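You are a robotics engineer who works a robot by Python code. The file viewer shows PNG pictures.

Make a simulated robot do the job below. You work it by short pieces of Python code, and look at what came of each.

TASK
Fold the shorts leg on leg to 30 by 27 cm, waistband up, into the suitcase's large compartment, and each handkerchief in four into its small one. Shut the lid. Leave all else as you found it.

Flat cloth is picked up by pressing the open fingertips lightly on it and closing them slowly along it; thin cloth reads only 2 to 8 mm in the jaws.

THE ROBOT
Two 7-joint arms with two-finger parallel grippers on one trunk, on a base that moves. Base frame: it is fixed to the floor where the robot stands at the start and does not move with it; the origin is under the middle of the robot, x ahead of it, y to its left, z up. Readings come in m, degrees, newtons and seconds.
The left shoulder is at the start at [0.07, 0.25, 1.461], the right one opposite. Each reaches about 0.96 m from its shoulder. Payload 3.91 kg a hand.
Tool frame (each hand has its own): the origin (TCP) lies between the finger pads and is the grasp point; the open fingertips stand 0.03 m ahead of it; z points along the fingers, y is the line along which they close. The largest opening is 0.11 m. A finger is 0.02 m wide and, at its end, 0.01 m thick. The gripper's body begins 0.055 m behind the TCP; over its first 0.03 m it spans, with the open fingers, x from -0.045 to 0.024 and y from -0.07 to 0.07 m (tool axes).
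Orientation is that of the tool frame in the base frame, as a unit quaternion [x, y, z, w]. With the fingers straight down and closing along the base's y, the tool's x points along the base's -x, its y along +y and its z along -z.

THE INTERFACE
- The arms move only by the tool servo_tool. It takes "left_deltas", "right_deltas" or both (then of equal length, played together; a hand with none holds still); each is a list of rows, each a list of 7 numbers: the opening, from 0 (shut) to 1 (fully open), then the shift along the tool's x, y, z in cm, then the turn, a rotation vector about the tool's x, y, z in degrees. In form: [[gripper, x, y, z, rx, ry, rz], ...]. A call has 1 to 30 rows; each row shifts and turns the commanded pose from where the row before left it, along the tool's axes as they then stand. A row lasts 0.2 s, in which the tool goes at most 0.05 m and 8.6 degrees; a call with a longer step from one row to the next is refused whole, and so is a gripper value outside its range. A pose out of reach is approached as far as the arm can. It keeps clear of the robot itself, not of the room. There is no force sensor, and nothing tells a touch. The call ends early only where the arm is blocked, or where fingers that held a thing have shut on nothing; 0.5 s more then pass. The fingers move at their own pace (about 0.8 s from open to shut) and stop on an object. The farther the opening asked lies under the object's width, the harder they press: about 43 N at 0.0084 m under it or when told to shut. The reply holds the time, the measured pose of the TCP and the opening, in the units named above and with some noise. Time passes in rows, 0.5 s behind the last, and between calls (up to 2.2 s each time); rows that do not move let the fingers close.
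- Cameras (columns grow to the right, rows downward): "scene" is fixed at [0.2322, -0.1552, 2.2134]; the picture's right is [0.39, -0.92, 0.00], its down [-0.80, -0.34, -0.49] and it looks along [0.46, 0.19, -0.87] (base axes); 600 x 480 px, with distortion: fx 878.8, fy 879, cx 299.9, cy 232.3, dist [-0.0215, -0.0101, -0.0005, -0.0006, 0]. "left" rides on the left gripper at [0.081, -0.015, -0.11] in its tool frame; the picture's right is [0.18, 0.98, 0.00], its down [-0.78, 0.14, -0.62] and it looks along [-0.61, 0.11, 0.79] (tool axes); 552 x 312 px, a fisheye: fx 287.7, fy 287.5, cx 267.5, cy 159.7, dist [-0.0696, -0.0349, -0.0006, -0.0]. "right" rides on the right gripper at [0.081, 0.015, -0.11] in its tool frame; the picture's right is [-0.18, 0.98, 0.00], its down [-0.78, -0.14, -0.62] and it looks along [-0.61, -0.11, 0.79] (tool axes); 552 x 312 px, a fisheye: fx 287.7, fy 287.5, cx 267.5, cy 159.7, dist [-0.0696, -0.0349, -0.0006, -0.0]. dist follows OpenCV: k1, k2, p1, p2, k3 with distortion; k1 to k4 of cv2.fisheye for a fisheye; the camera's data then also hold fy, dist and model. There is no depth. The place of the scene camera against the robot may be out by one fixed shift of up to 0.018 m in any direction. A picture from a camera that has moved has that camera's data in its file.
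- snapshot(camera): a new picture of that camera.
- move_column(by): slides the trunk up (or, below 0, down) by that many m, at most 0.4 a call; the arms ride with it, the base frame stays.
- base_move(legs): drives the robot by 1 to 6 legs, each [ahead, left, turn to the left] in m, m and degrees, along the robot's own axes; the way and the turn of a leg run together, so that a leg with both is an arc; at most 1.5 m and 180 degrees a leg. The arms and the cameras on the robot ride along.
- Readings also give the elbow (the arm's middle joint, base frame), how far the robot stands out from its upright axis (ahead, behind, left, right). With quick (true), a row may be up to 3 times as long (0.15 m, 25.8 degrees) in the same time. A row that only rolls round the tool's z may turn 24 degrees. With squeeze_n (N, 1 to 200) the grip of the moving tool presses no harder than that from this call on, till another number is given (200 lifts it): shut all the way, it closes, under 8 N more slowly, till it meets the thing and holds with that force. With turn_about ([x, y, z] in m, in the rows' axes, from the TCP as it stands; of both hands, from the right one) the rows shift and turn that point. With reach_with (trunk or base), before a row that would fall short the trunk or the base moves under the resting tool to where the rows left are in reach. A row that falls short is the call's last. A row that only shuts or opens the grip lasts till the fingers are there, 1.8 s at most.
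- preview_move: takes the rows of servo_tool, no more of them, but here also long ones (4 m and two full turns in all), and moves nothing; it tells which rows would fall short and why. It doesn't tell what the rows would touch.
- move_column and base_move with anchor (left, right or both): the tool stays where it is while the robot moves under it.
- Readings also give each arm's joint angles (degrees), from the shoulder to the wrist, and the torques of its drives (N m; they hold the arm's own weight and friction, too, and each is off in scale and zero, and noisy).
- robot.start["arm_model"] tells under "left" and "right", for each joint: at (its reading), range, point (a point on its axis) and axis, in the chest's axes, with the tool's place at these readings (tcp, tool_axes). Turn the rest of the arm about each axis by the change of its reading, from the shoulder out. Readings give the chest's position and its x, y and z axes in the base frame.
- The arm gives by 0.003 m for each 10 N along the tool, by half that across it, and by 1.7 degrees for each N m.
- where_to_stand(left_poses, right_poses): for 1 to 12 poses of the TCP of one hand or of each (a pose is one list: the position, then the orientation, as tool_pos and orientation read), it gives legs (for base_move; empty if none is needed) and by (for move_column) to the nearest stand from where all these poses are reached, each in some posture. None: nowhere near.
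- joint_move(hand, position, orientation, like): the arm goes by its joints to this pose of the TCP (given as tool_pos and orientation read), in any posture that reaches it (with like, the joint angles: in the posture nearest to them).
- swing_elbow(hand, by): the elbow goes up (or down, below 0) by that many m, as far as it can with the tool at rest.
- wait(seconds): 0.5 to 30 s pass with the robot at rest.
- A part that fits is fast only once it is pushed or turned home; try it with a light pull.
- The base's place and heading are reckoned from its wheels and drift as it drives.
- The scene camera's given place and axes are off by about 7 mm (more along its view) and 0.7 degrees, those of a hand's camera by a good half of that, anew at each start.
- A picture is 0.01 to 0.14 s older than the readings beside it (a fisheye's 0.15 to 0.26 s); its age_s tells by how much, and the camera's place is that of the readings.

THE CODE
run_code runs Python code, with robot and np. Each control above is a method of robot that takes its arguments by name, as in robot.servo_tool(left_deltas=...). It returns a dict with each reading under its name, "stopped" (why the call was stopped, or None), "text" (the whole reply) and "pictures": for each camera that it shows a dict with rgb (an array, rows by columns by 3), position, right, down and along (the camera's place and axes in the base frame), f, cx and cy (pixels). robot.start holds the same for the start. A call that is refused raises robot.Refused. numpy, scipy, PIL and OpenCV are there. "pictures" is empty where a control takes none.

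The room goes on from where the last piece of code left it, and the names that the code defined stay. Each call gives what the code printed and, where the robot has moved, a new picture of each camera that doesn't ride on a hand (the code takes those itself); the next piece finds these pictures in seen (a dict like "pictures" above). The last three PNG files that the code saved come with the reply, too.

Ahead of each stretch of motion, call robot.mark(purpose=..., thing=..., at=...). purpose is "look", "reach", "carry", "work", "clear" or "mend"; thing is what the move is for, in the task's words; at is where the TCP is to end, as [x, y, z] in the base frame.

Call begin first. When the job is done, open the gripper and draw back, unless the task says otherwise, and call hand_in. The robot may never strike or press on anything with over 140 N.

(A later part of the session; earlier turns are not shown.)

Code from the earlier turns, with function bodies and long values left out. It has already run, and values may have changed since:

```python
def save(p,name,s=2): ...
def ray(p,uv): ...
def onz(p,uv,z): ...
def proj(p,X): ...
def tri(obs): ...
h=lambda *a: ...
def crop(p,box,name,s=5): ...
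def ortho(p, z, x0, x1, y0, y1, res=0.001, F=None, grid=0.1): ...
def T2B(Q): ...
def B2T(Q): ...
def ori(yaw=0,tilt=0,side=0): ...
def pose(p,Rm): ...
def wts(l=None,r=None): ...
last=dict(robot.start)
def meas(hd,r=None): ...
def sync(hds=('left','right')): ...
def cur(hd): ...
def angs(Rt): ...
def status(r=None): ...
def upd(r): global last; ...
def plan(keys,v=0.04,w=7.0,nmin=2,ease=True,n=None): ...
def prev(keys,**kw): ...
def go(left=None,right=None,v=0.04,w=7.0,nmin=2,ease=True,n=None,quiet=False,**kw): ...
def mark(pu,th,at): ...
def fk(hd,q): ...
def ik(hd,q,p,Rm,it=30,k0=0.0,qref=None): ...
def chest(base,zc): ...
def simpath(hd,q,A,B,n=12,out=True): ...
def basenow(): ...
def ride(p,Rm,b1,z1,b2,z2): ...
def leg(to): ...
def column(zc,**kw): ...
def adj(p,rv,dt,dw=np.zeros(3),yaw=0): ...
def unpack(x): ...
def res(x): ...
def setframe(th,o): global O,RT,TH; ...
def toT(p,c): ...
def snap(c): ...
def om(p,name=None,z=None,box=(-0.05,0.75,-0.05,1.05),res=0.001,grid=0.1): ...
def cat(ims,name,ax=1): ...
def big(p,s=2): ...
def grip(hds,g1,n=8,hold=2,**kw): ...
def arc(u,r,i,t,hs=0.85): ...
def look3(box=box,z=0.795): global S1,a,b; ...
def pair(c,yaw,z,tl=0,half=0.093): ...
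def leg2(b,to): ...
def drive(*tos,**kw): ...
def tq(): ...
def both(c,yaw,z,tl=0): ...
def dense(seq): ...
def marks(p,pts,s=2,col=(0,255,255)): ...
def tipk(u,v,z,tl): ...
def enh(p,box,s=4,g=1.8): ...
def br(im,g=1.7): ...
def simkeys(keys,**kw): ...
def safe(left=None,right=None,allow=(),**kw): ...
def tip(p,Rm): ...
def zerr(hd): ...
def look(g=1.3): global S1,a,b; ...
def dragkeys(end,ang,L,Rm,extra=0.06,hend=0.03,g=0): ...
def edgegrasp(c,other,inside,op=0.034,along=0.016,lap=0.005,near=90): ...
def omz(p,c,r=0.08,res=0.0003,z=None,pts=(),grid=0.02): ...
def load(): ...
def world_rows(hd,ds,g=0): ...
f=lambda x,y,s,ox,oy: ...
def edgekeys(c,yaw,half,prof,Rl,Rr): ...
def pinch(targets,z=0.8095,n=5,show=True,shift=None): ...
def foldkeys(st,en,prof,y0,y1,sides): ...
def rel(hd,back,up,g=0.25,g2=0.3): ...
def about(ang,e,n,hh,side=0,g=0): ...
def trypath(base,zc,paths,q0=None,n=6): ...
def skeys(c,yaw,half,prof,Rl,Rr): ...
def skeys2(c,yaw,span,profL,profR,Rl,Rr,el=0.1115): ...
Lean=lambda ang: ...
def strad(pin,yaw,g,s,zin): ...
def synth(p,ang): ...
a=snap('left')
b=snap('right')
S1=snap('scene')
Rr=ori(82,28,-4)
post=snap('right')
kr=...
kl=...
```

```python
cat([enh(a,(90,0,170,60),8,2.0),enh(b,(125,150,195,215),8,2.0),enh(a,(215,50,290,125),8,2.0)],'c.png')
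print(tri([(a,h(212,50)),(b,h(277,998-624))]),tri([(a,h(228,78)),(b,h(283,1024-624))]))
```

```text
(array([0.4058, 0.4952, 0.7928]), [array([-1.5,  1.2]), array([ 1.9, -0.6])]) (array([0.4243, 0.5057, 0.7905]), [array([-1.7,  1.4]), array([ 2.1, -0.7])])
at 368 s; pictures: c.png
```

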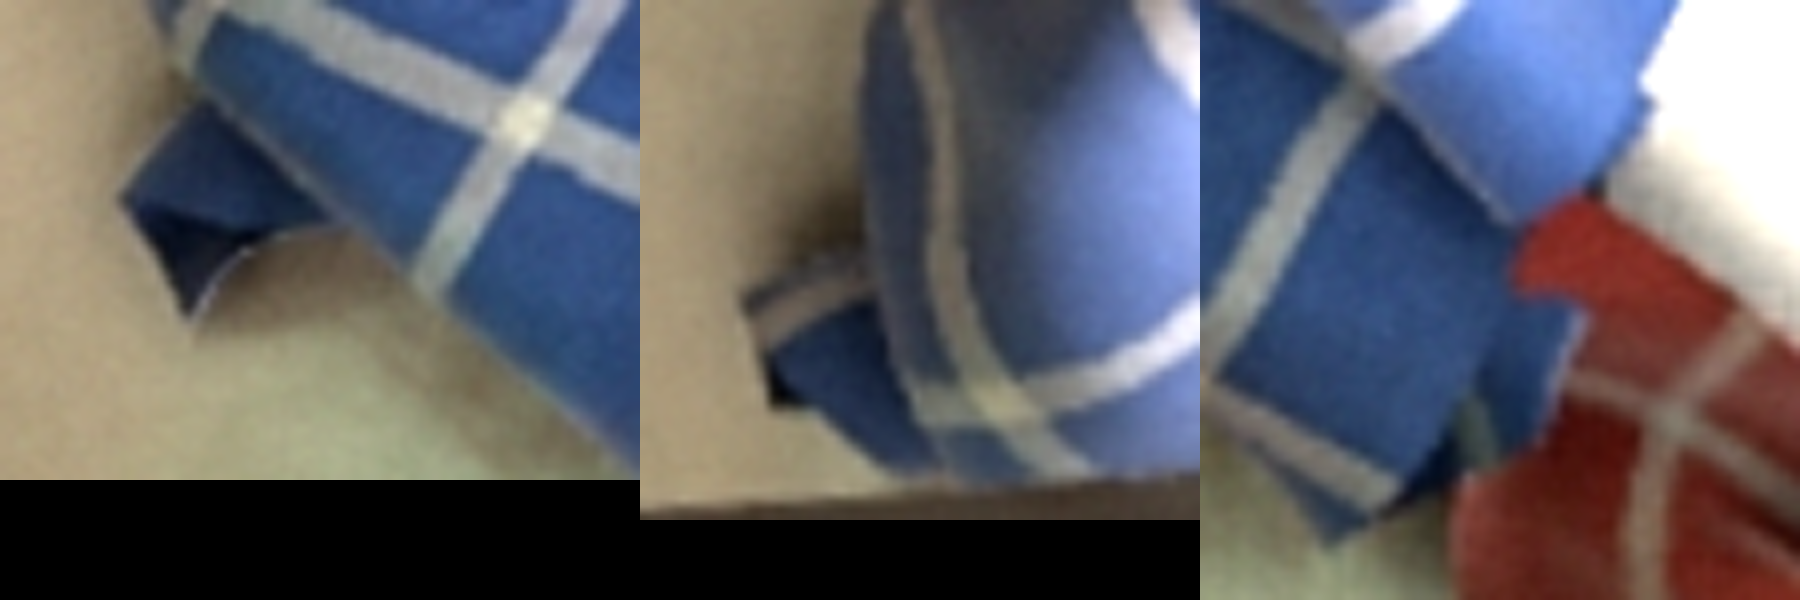

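```python
K=onz(a,h(602,48),0.7825)[0]; K2=onz(a,h(553,2),0.7825)[0]; print(K,K2)
pL,yL=edgegrasp(K,K2,[0.43,0.64],op=0.035,along=0.016,lap=-0.003,near=60); print(pL,yL)
Rl=ori(yL)
mark('reach','blue handkerchief',[pL[0],pL[1],0.81])
ok=safe(left=[(tip([pL[0],pL[1],0.825],Rl),Rl,0.32)],v=0.03,w=8.4)
a=snap('left')
cat([br(omz(a,pL,r=0.06,res=0.0002,pts=[pL,K],z=0.7825),1.0),enh(a,(160,0,400,150),4,1.0)],'c.png')
```

```text
[0.3913 0.7047 0.7825] [0.3718 0.6767 0.7825]
[0.3941 0.6833] 55.16376838018584
9 rows: every row is in reach
left T [0.3936 0.6824 0.855 ] ang [55.1 -0.1 -0.1] err mm [-0.5 -0.9  0. ] grip 0.0343 elbow [0.29 1.02 1.16] q [63.1, 23.9, -97.0, 91.1, -116.0, 73.4, -48.4]
right T [0.2488 0.5251 0.8705] ang [50.   0.2  0.2] err mm [-1.2  0.1  0.5] grip 0.002 elbow [0.18 0.17 1.15] q [57.9, 35.0, -99.1, 115.8, 53.5, -78.1, 32.9]
base [-0.1389  0.6539] -3.8 chest z 1.3312 out [0.59, 0.29, 0.47, 0.54] t 370.5 stopped None
at 371 s; pictures: scene, c.png
```

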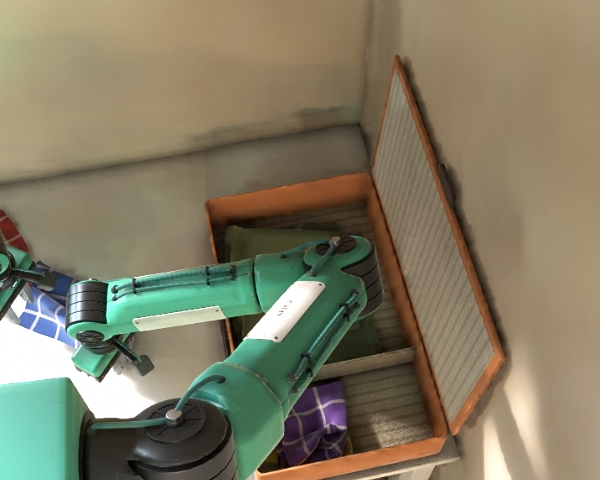

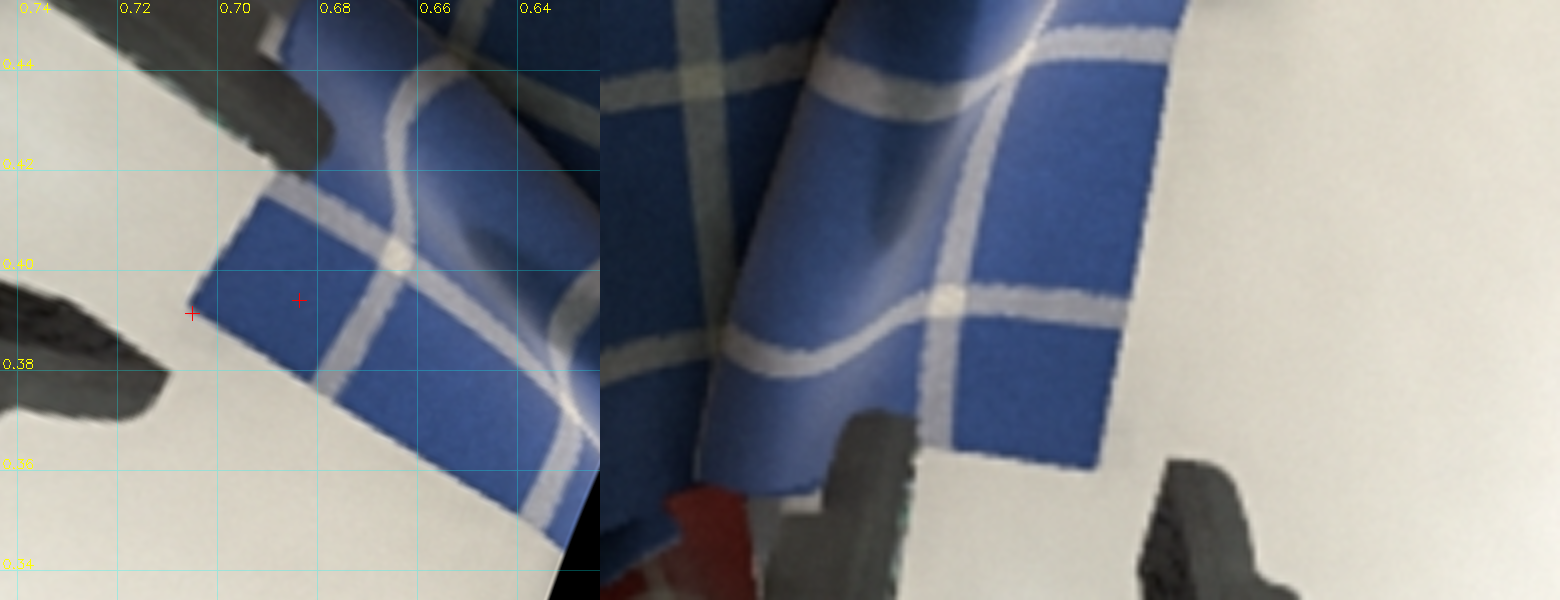

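```python
K=np.array([0.3935,0.706]); pL,yL=edgegrasp(K,[0.345,0.631],[0.43,0.64],op=0.032,along=0.015,lap=-0.003,near=60); print(pL,yL)
Rl=ori(yL)
go(left=[(tip([pL[0],pL[1],0.797],Rl),Rl,0.29),(tip([pL[0],pL[1],0.779],Rl),Rl,0.29)],v=0.02,quiet=True)
print('give',zerr('left')); pre=snap('left')
grip(['left'],0.0,n=4,hold=0)
post=snap('left'); print(last['left_grip_width'])
cat([enh(pre,(160,20,380,200),3,1.3),enh(post,(160,20,380,200),3,1.3)],'c.png')
```

```text
[0.3963 0.6863] 57.110597767654355
give 0.0036999999999998145
0.002
at 374 s; pictures: scene, c.png
```

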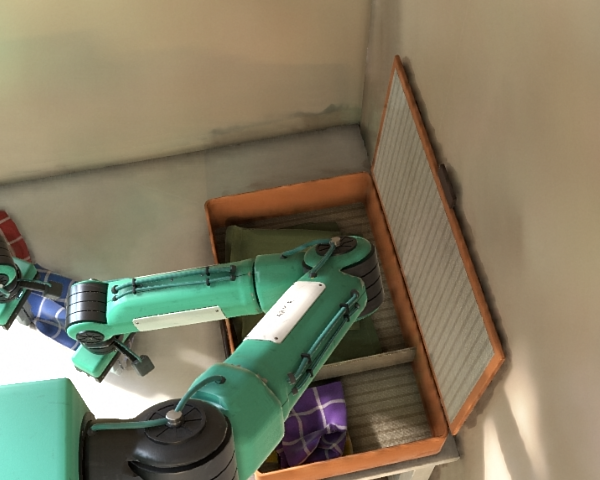

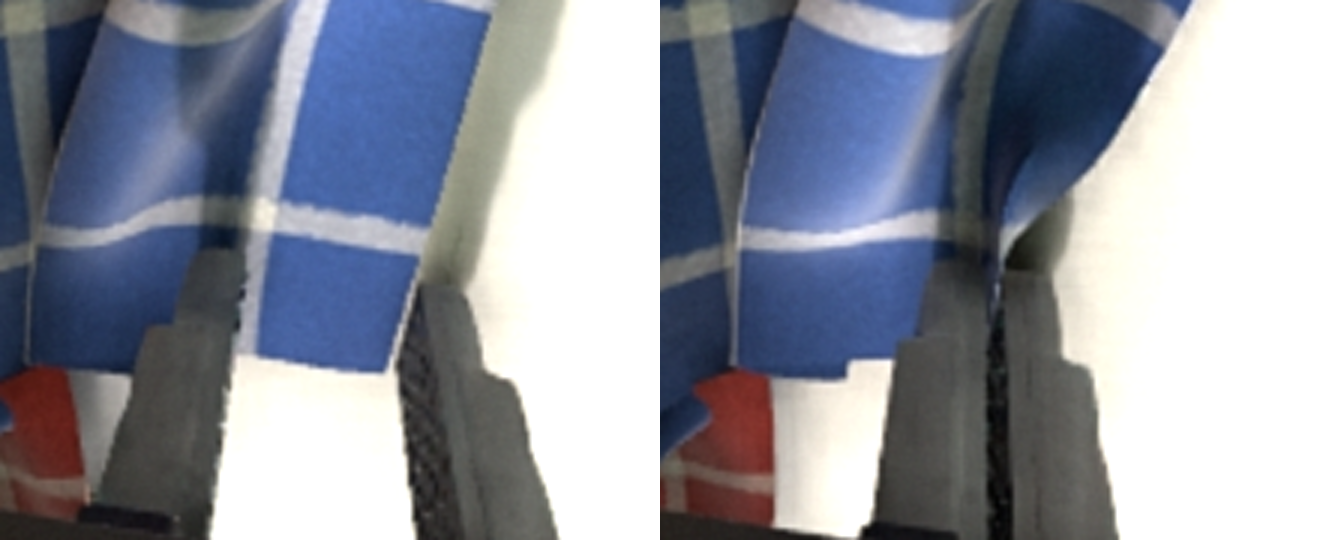

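```python
import inspect
status()
look(1.0)
```

```text
left T [0.3966 0.6851 0.8126] ang [57.2  0.2 -0.3] err mm [ 0.4 -1.3  3.6] grip 0.002 elbow [0.28 1.01 1.14] q [60.0, 22.4, -98.0, 85.7, -118.3, 69.7, -48.3]
right T [0.2486 0.5251 0.8706] ang [50.   0.2  0.2] err mm [-1.4  0.1  0.6] grip 0.002 elbow [0.18 0.17 1.15] q [57.9, 35.0, -99.1, 115.7, 53.5, -78.1, 32.9]
base [-0.1389  0.6539] -3.8 chest z 1.3312 out [0.59, 0.29, 0.46, 0.54] t 373.5 stopped None
at 374 s; pictures: a.png
```

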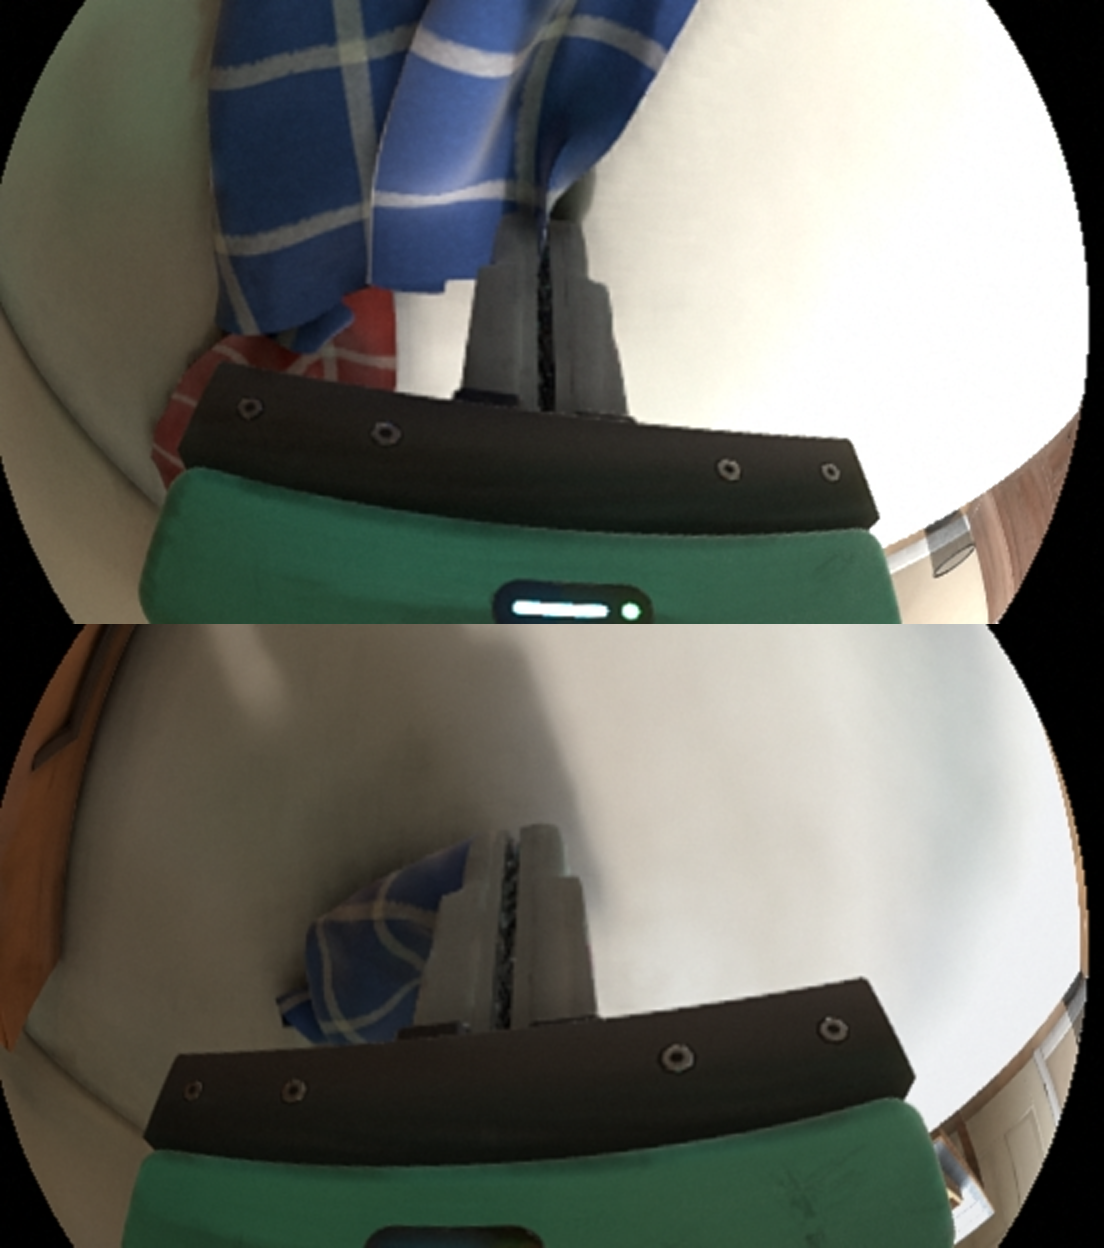

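```python
save(big(S1),'s.png')
om(S1,'o.png',box=(-0.05,0.75,-0.05,0.85),res=0.001)
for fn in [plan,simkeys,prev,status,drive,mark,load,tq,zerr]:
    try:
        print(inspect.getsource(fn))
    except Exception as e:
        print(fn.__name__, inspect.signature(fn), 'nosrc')
```

```text
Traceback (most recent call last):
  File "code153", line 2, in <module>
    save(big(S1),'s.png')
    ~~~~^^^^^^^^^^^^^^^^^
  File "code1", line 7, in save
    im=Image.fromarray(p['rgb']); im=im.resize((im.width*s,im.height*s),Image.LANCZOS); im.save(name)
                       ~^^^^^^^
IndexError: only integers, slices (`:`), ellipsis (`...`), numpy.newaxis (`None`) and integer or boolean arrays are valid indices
at 374 s; pictures: none, as the robot has not moved
```

```python
save(S1,'s.png')
om(S1,'o.png',box=(-0.05,0.75,-0.05,0.85),res=0.001)
```

```text
at 374 s; pictures: s.png, o.png
```

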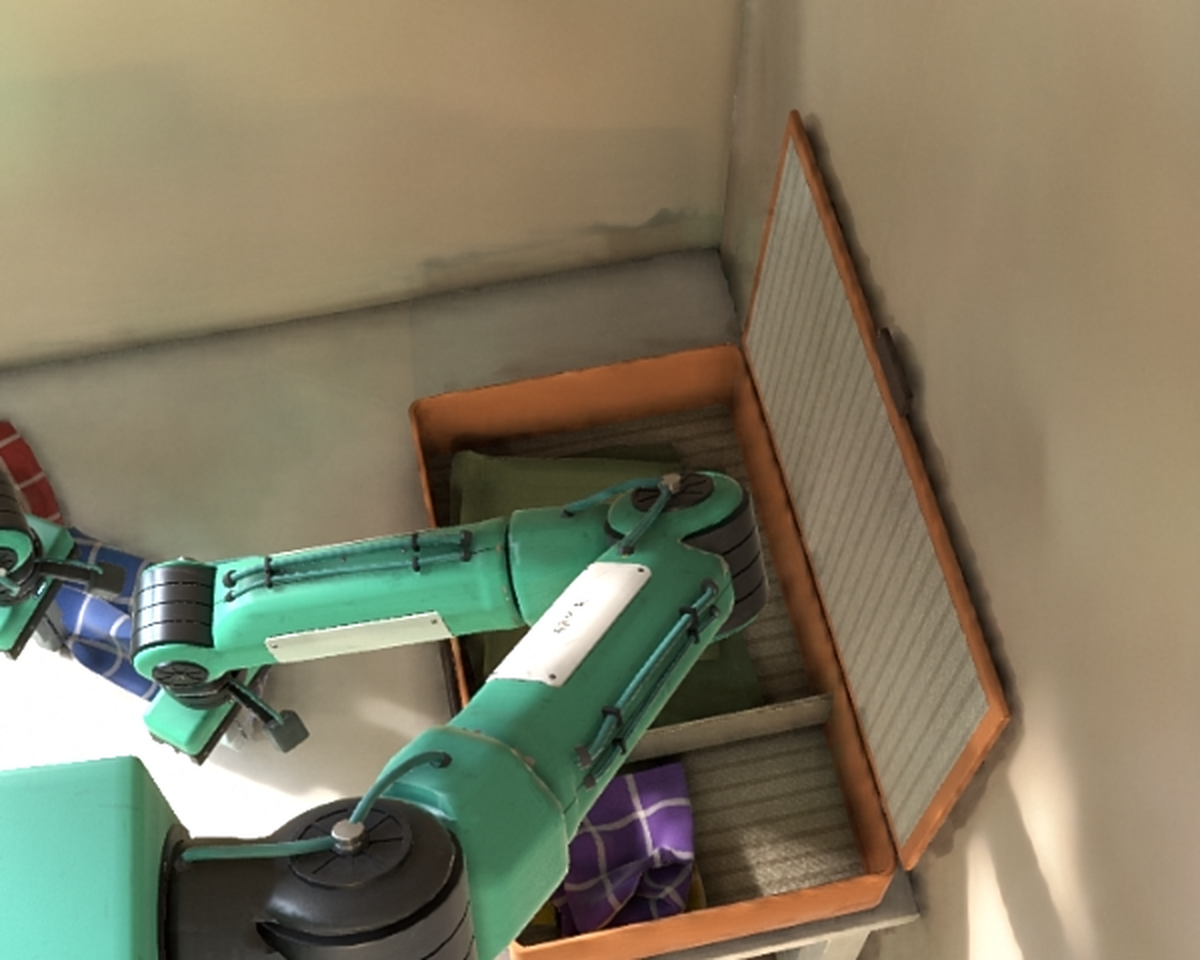

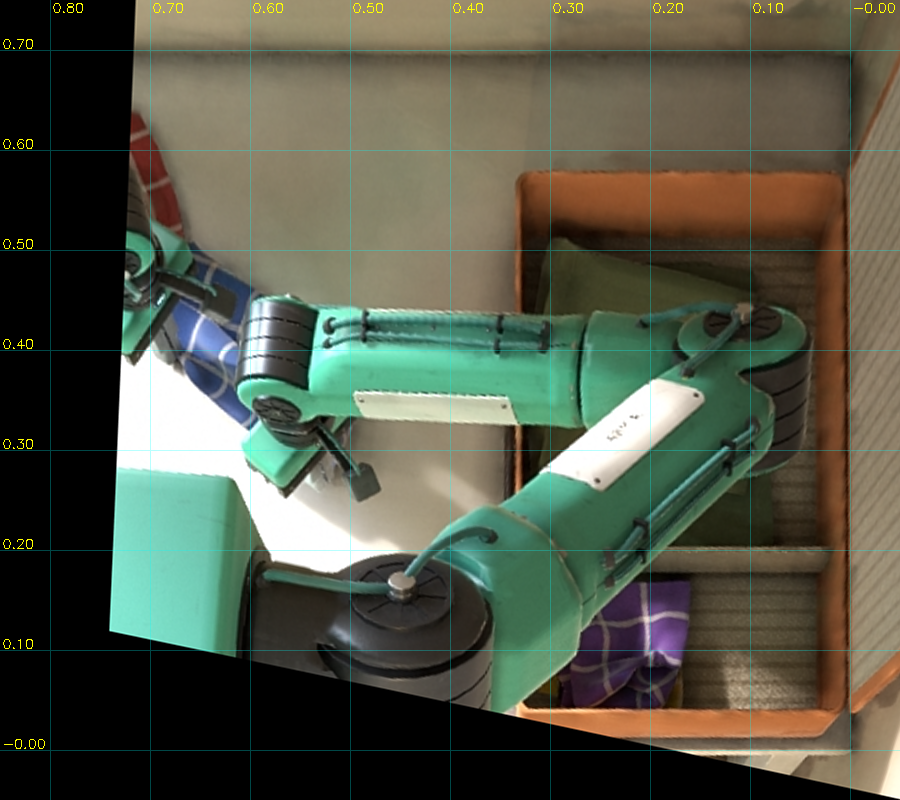

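```python
def two(pl,ang,span,zr=None):
    pl=np.array(pl,float); dz=0 if zr is None else zr-pl[2]; w_=np.sqrt(span**2-dz**2)
    return pl, pl+np.array([-w_*np.cos(np.radians(ang)),-w_*np.sin(np.radians(ang)),dz])
kl=[];kr=[]
for pl,ang,zr,Rl,Rr in [((0.398,0.686,0.83),52,0.865,ori(58),ori(53,-3)),((0.41,0.688,0.91),65,0.925,ori(68,-3),ori(65,-10)),((0.435,0.69,0.985),79,0.99,ori(80,-6),ori(79,-16)),((0.465,0.69,1.035),90,1.035,ori(90,-8),ori(90,-20))]:
    p1,p2=two(pl,ang,0.221,zr); kl.append((tip(p1,Rl),Rl,0)); kr.append((tip(p2,Rr),Rr,0))
print(simkeys(dict(left=kl,right=kr),v=0.03)); r=prev(dict(left=kl,right=kr),v=0.03)
```

```text
{'left': {'minv': np.float64(1.01), 'minz': np.float64(1.143), 'err': np.float64(0.0), 'q': [75.0, 29.0, -81.0, 93.0, -100.0, 85.0, -23.0], 'bad': []}, 'right': {'minv': np.float64(0.171), 'minz': np.float64(1.152), 'err': np.float64(0.0), 'q': [85.0, 24.0, -97.0, 88.0, 76.0, -99.0, -29.0], 'bad': []}}
13 rows: every row is in reach
at 374 s; pictures: scene
```

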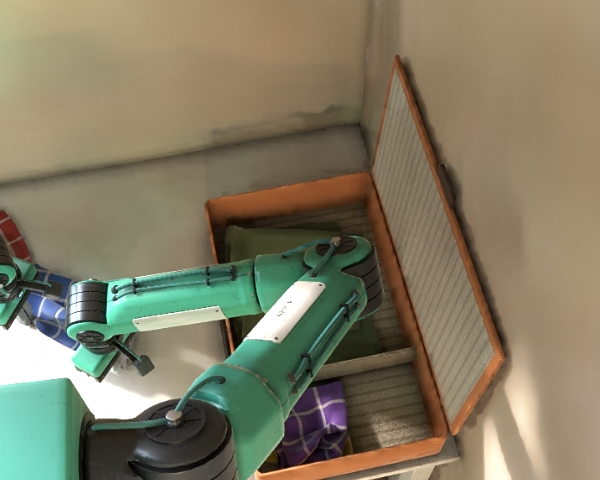

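```python
mark('work','blue handkerchief',kl[-1][0])
go(left=kl,right=kr,v=0.03)
look(1.3); save(S1,'s.png')
```

```text
left T [0.4655 0.6938 1.0654] ang [89.9 -8.1  0.2] err mm [ 0.5 -0.3  0.7] grip 0.0018 elbow [0.31 1.06 1.25] q [75.8, 29.7, -81.8, 95.5, -99.2, 84.7, -21.7]
right T [0.464  0.4794 1.0634] ang [ 89.8 -20.1  -0.1] err mm [-1.   0.1  0.2] grip 0.002 elbow [0.27 0.23 1.3 ] q [85.3, 24.6, -96.2, 90.8, 76.2, -99.7, -27.1]
base [-0.1389  0.6539] -3.8 chest z 1.3309 out [0.67, 0.29, 0.51, 0.47] t 376.5 stopped None
at 377 s; pictures: scene, a.png, s.png
```

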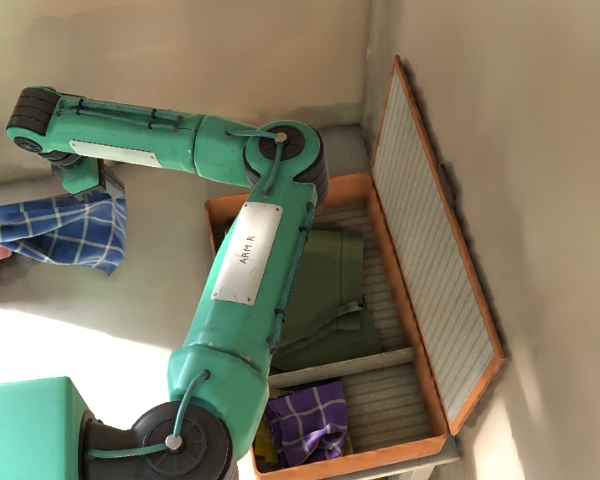

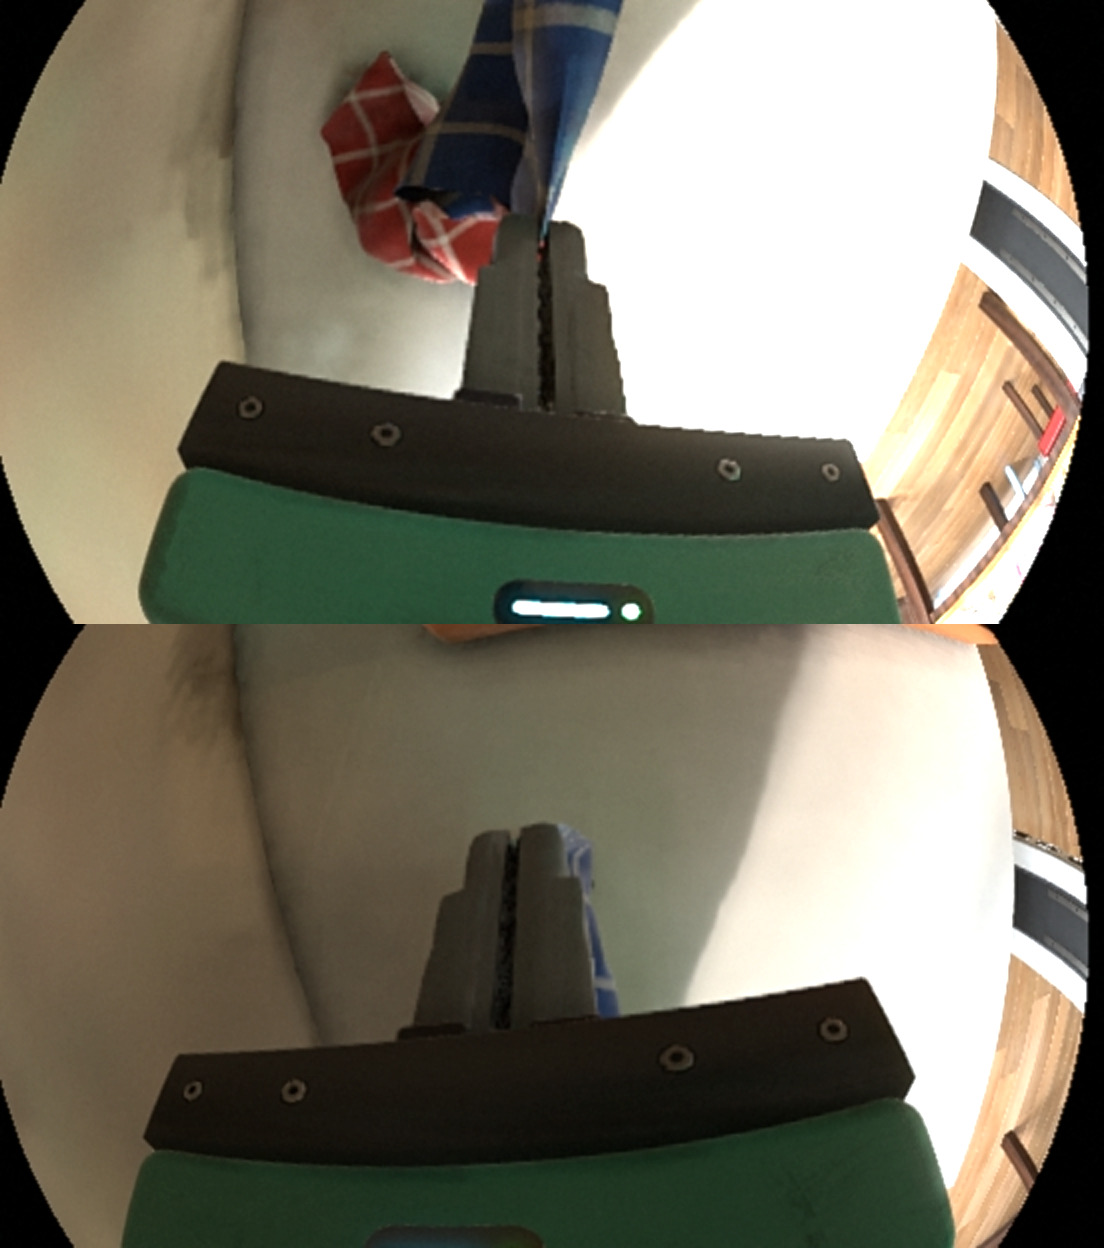

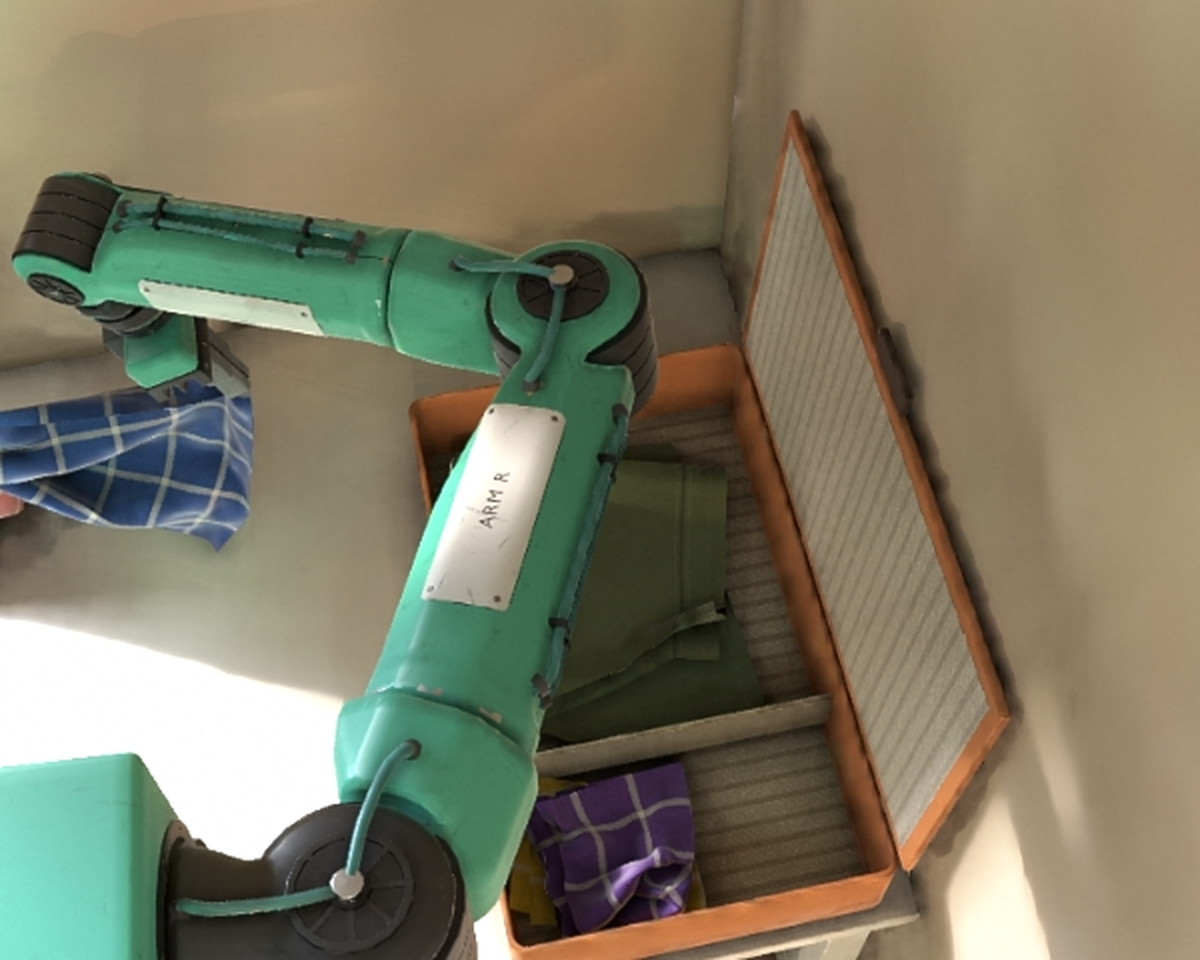

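```python
cat([enh(S1,(0,160,160,300),6,1.5),enh(a,(140,0,340,160),5,1.7)],'c.png',0)
for z in (0.783,0.80,0.82): print(z,B2T(onz(S1,np.array([[109,275.]]),z)[0]))
print(proj(S1,np.array([T2B([0.465,0.469,1.035]),T2B([0.465,0.45,0.79]),T2B([0.465,0.70,0.79]),T2B([0.465,0.6,0.79]),T2B([0.465,0.6,1.04])])))
```

```text
0.783 [0.2437 0.7686 0.783 ]
0.8 [0.2347 0.7721 0.8   ]
0.82 [0.2242 0.7763 0.82  ]
[[125.3585  26.4214]
 [153.5354 105.0721]
 [ 58.9314 181.421 ]
 [ 97.9267 149.9278]
 [ 68.5053  66.6785]]
at 377 s; pictures: c.png
```

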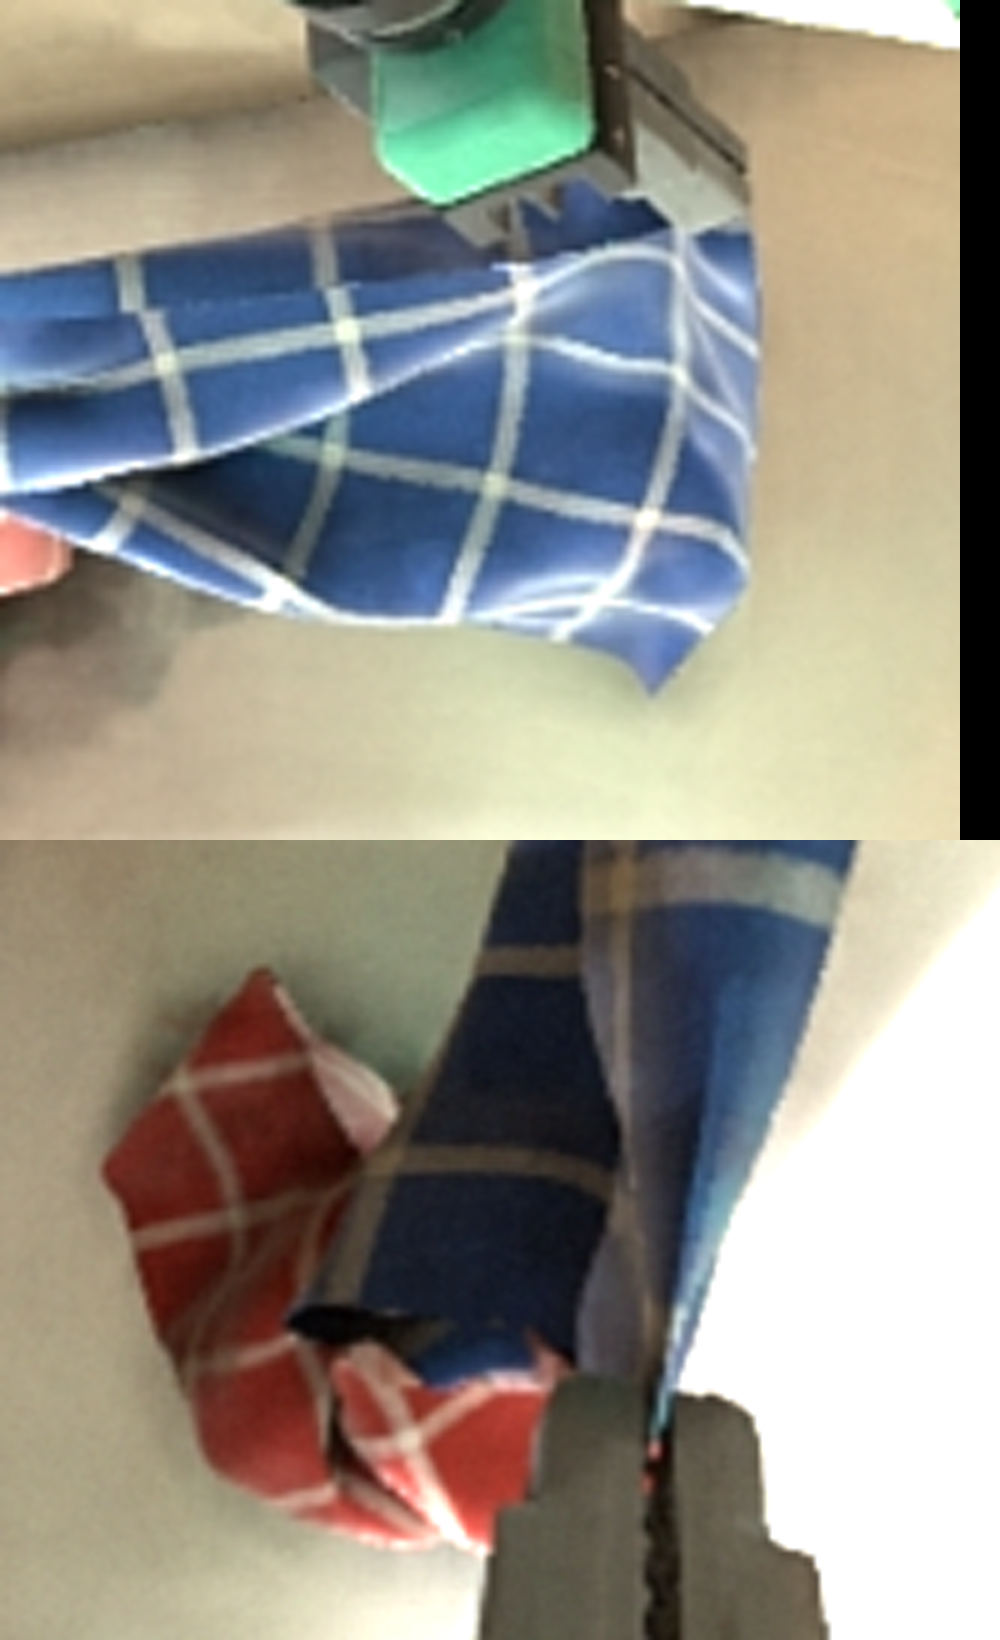

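```python
for z in (0.783,0.80,0.82): print(z,onz(S1,np.array([[109,275.]]),z)[0])
print(proj(S1,np.array([[0.465,0.469,1.035],[0.465,0.45,0.79],[0.465,0.70,0.79],[0.465,0.6,0.79],[0.465,0.6,1.04]])))
for z in (0.783,0.80,0.82): print('link',z,onz(a,np.array([[140+450/5,(1370-840)/5]]),z)[0], 'edge end',onz(a,np.array([[140+290/5,(1320-840)/5]]),z)[0])
om(a,'o.png',box=(0.25,0.75,0.45,0.95),res=0.0006,grid=0.05)
```

```text
0.783 [0.4549 0.5277 0.783 ]
0.8 [0.4455 0.5254 0.8   ]
0.82 [0.4345 0.5226 0.82  ]
[[114.4609 190.7595]
 [149.9072 260.5291]
 [ 12.849  286.0643]
 [ 68.0887 275.776 ]
 [ 30.9373 203.8709]]
link 0.783 [0.5025 0.7759 0.783 ] edge end [0.5528 0.7663 0.783 ]
link 0.8 [0.5016 0.7697 0.8   ] edge end [0.5499 0.7605 0.8   ]
link 0.82 [0.5006 0.7624 0.82  ] edge end [0.5464 0.7537 0.82  ]
at 377 s; pictures: o.png
```

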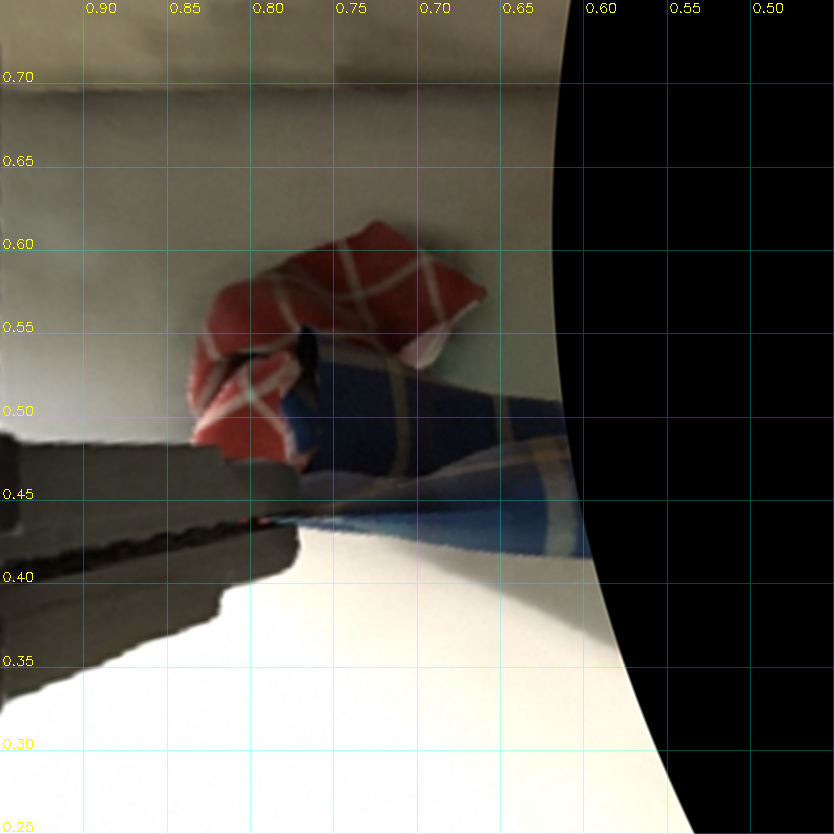

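```python
Rl=ori(90,-8); Rr=ori(90,-20)
kl=[];kr=[]
for pl,ang,zr in [((0.42,0.685,1.03),91,1.022),((0.37,0.68,1.015),93,1.0),((0.325,0.675,0.99),95,0.975)]:
    p1,p2=two(pl,ang,0.223,zr); kl.append((tip(p1,Rl),Rl,0)); kr.append((tip(p2,Rr),Rr,0))
mark('work','blue handkerchief',kl[-1][0])
safe(left=kl,right=kr,v=0.025)
look(1.3); cat([enh(S1,(0,160,200,360),5,1.4)],'c.png',0)
```

```text
8 rows: every row is in reach
left T [0.3249 0.6784 1.0201] ang [89.8 -8.1  0.2] err mm [-0.1 -0.7  0.4] grip 0.0018 elbow [0.29 1.07 1.21] q [69.3, 32.2, -86.3, 116.9, -108.6, 83.2, -2.4]
right T [0.3434 0.4637 1.0031] ang [ 89.7 -20.   -0.2] err mm [-1.   0.1 -0.1] grip 0.002 elbow [0.24 0.18 1.26] q [79.3, 32.6, -100.5, 111.5, 70.8, -97.9, -12.1]
base [-0.1389  0.6539] -3.8 chest z 1.3308 out [0.55, 0.29, 0.52, 0.52] t 378.7 stopped None
at 379 s; pictures: scene, a.png, c.png
```

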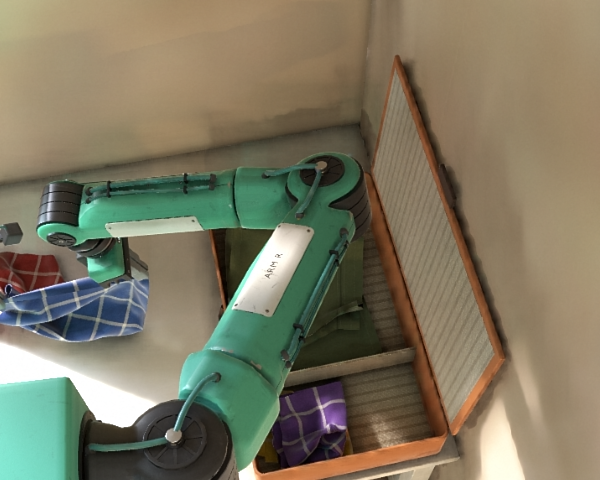

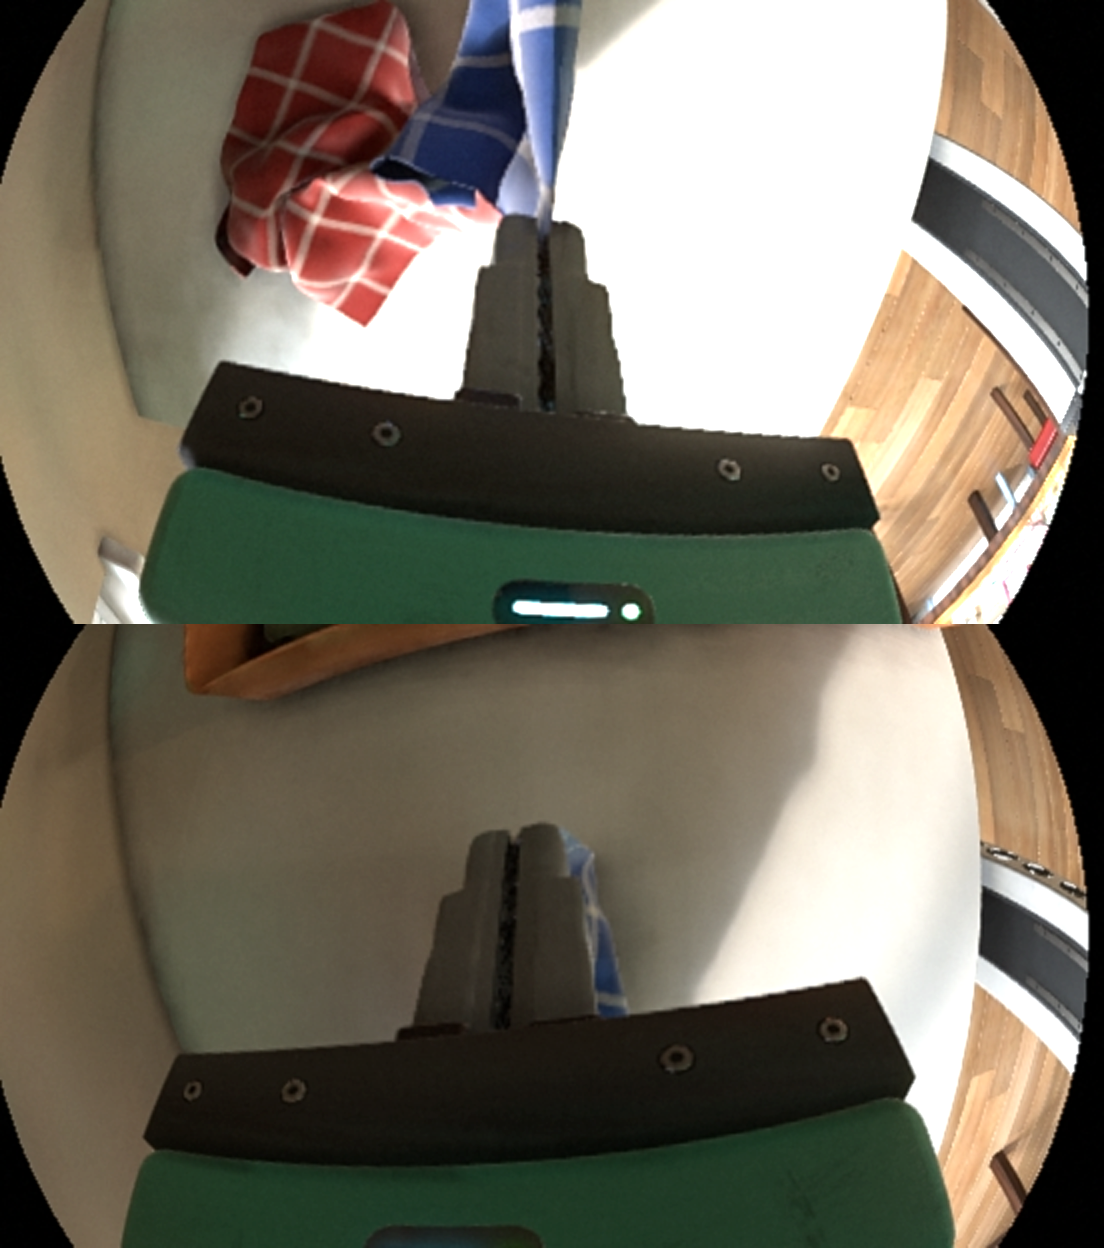

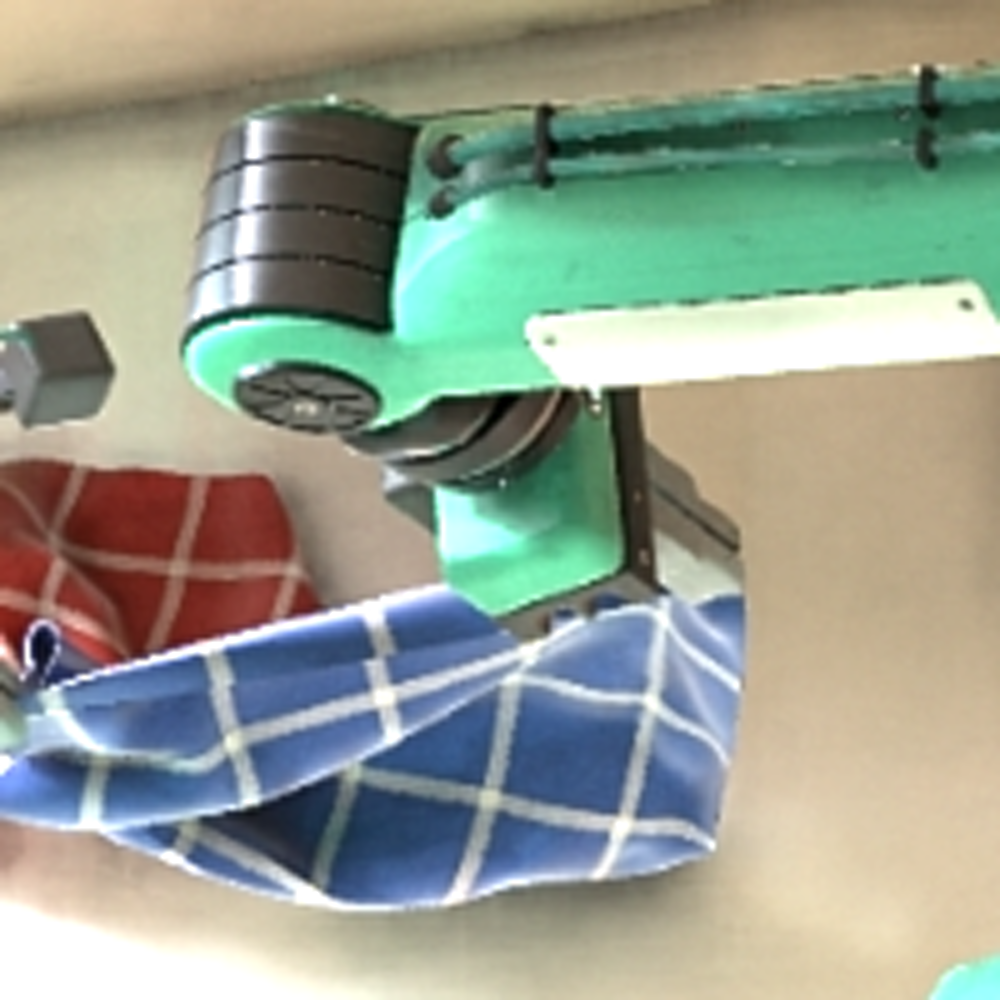

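```python
cat([enh(a,(100,0,300,170),6,1.2)],'c.png',0)
om(a,'o.png',box=(0.2,0.7,0.45,0.95),res=0.0006,grid=0.05)
A1=a;S1a=S1
for z in (0.783,0.80,0.82,0.84): print(z,'loop(scene)',onz(S1,np.array([[40/5,160+635/5]]),z)[0],'loop(left)',onz(a,np.array([h(372,165)]),z)[0],'link',onz(a,np.array([h(455,200)]),z)[0])
print(tri([(S1,(40/5,160+630/5)),(a,h(372,165))]))
```

```text
0.783 loop(scene) [0.4689 0.7106 0.783 ] loop(left) [0.423  0.7178 0.783 ] link [0.3644 0.7356 0.783 ]
0.8 loop(scene) [0.4594 0.7061 0.8   ] loop(left) [0.4192 0.7128 0.8   ] link [0.3633 0.7298 0.8   ]
0.82 loop(scene) [0.4482 0.7007 0.82  ] loop(left) [0.4147 0.707  0.82  ] link [0.3621 0.7229 0.82  ]
0.84 loop(scene) [0.437  0.6954 0.84  ] loop(left) [0.4103 0.7011 0.84  ] link [0.3608 0.7161 0.84  ]
(array([0.3904, 0.6738, 0.9274]), [array([-1.1, -0. ]), array([ 0.5, -2. ])])
at 379 s; pictures: c.png, o.png
```

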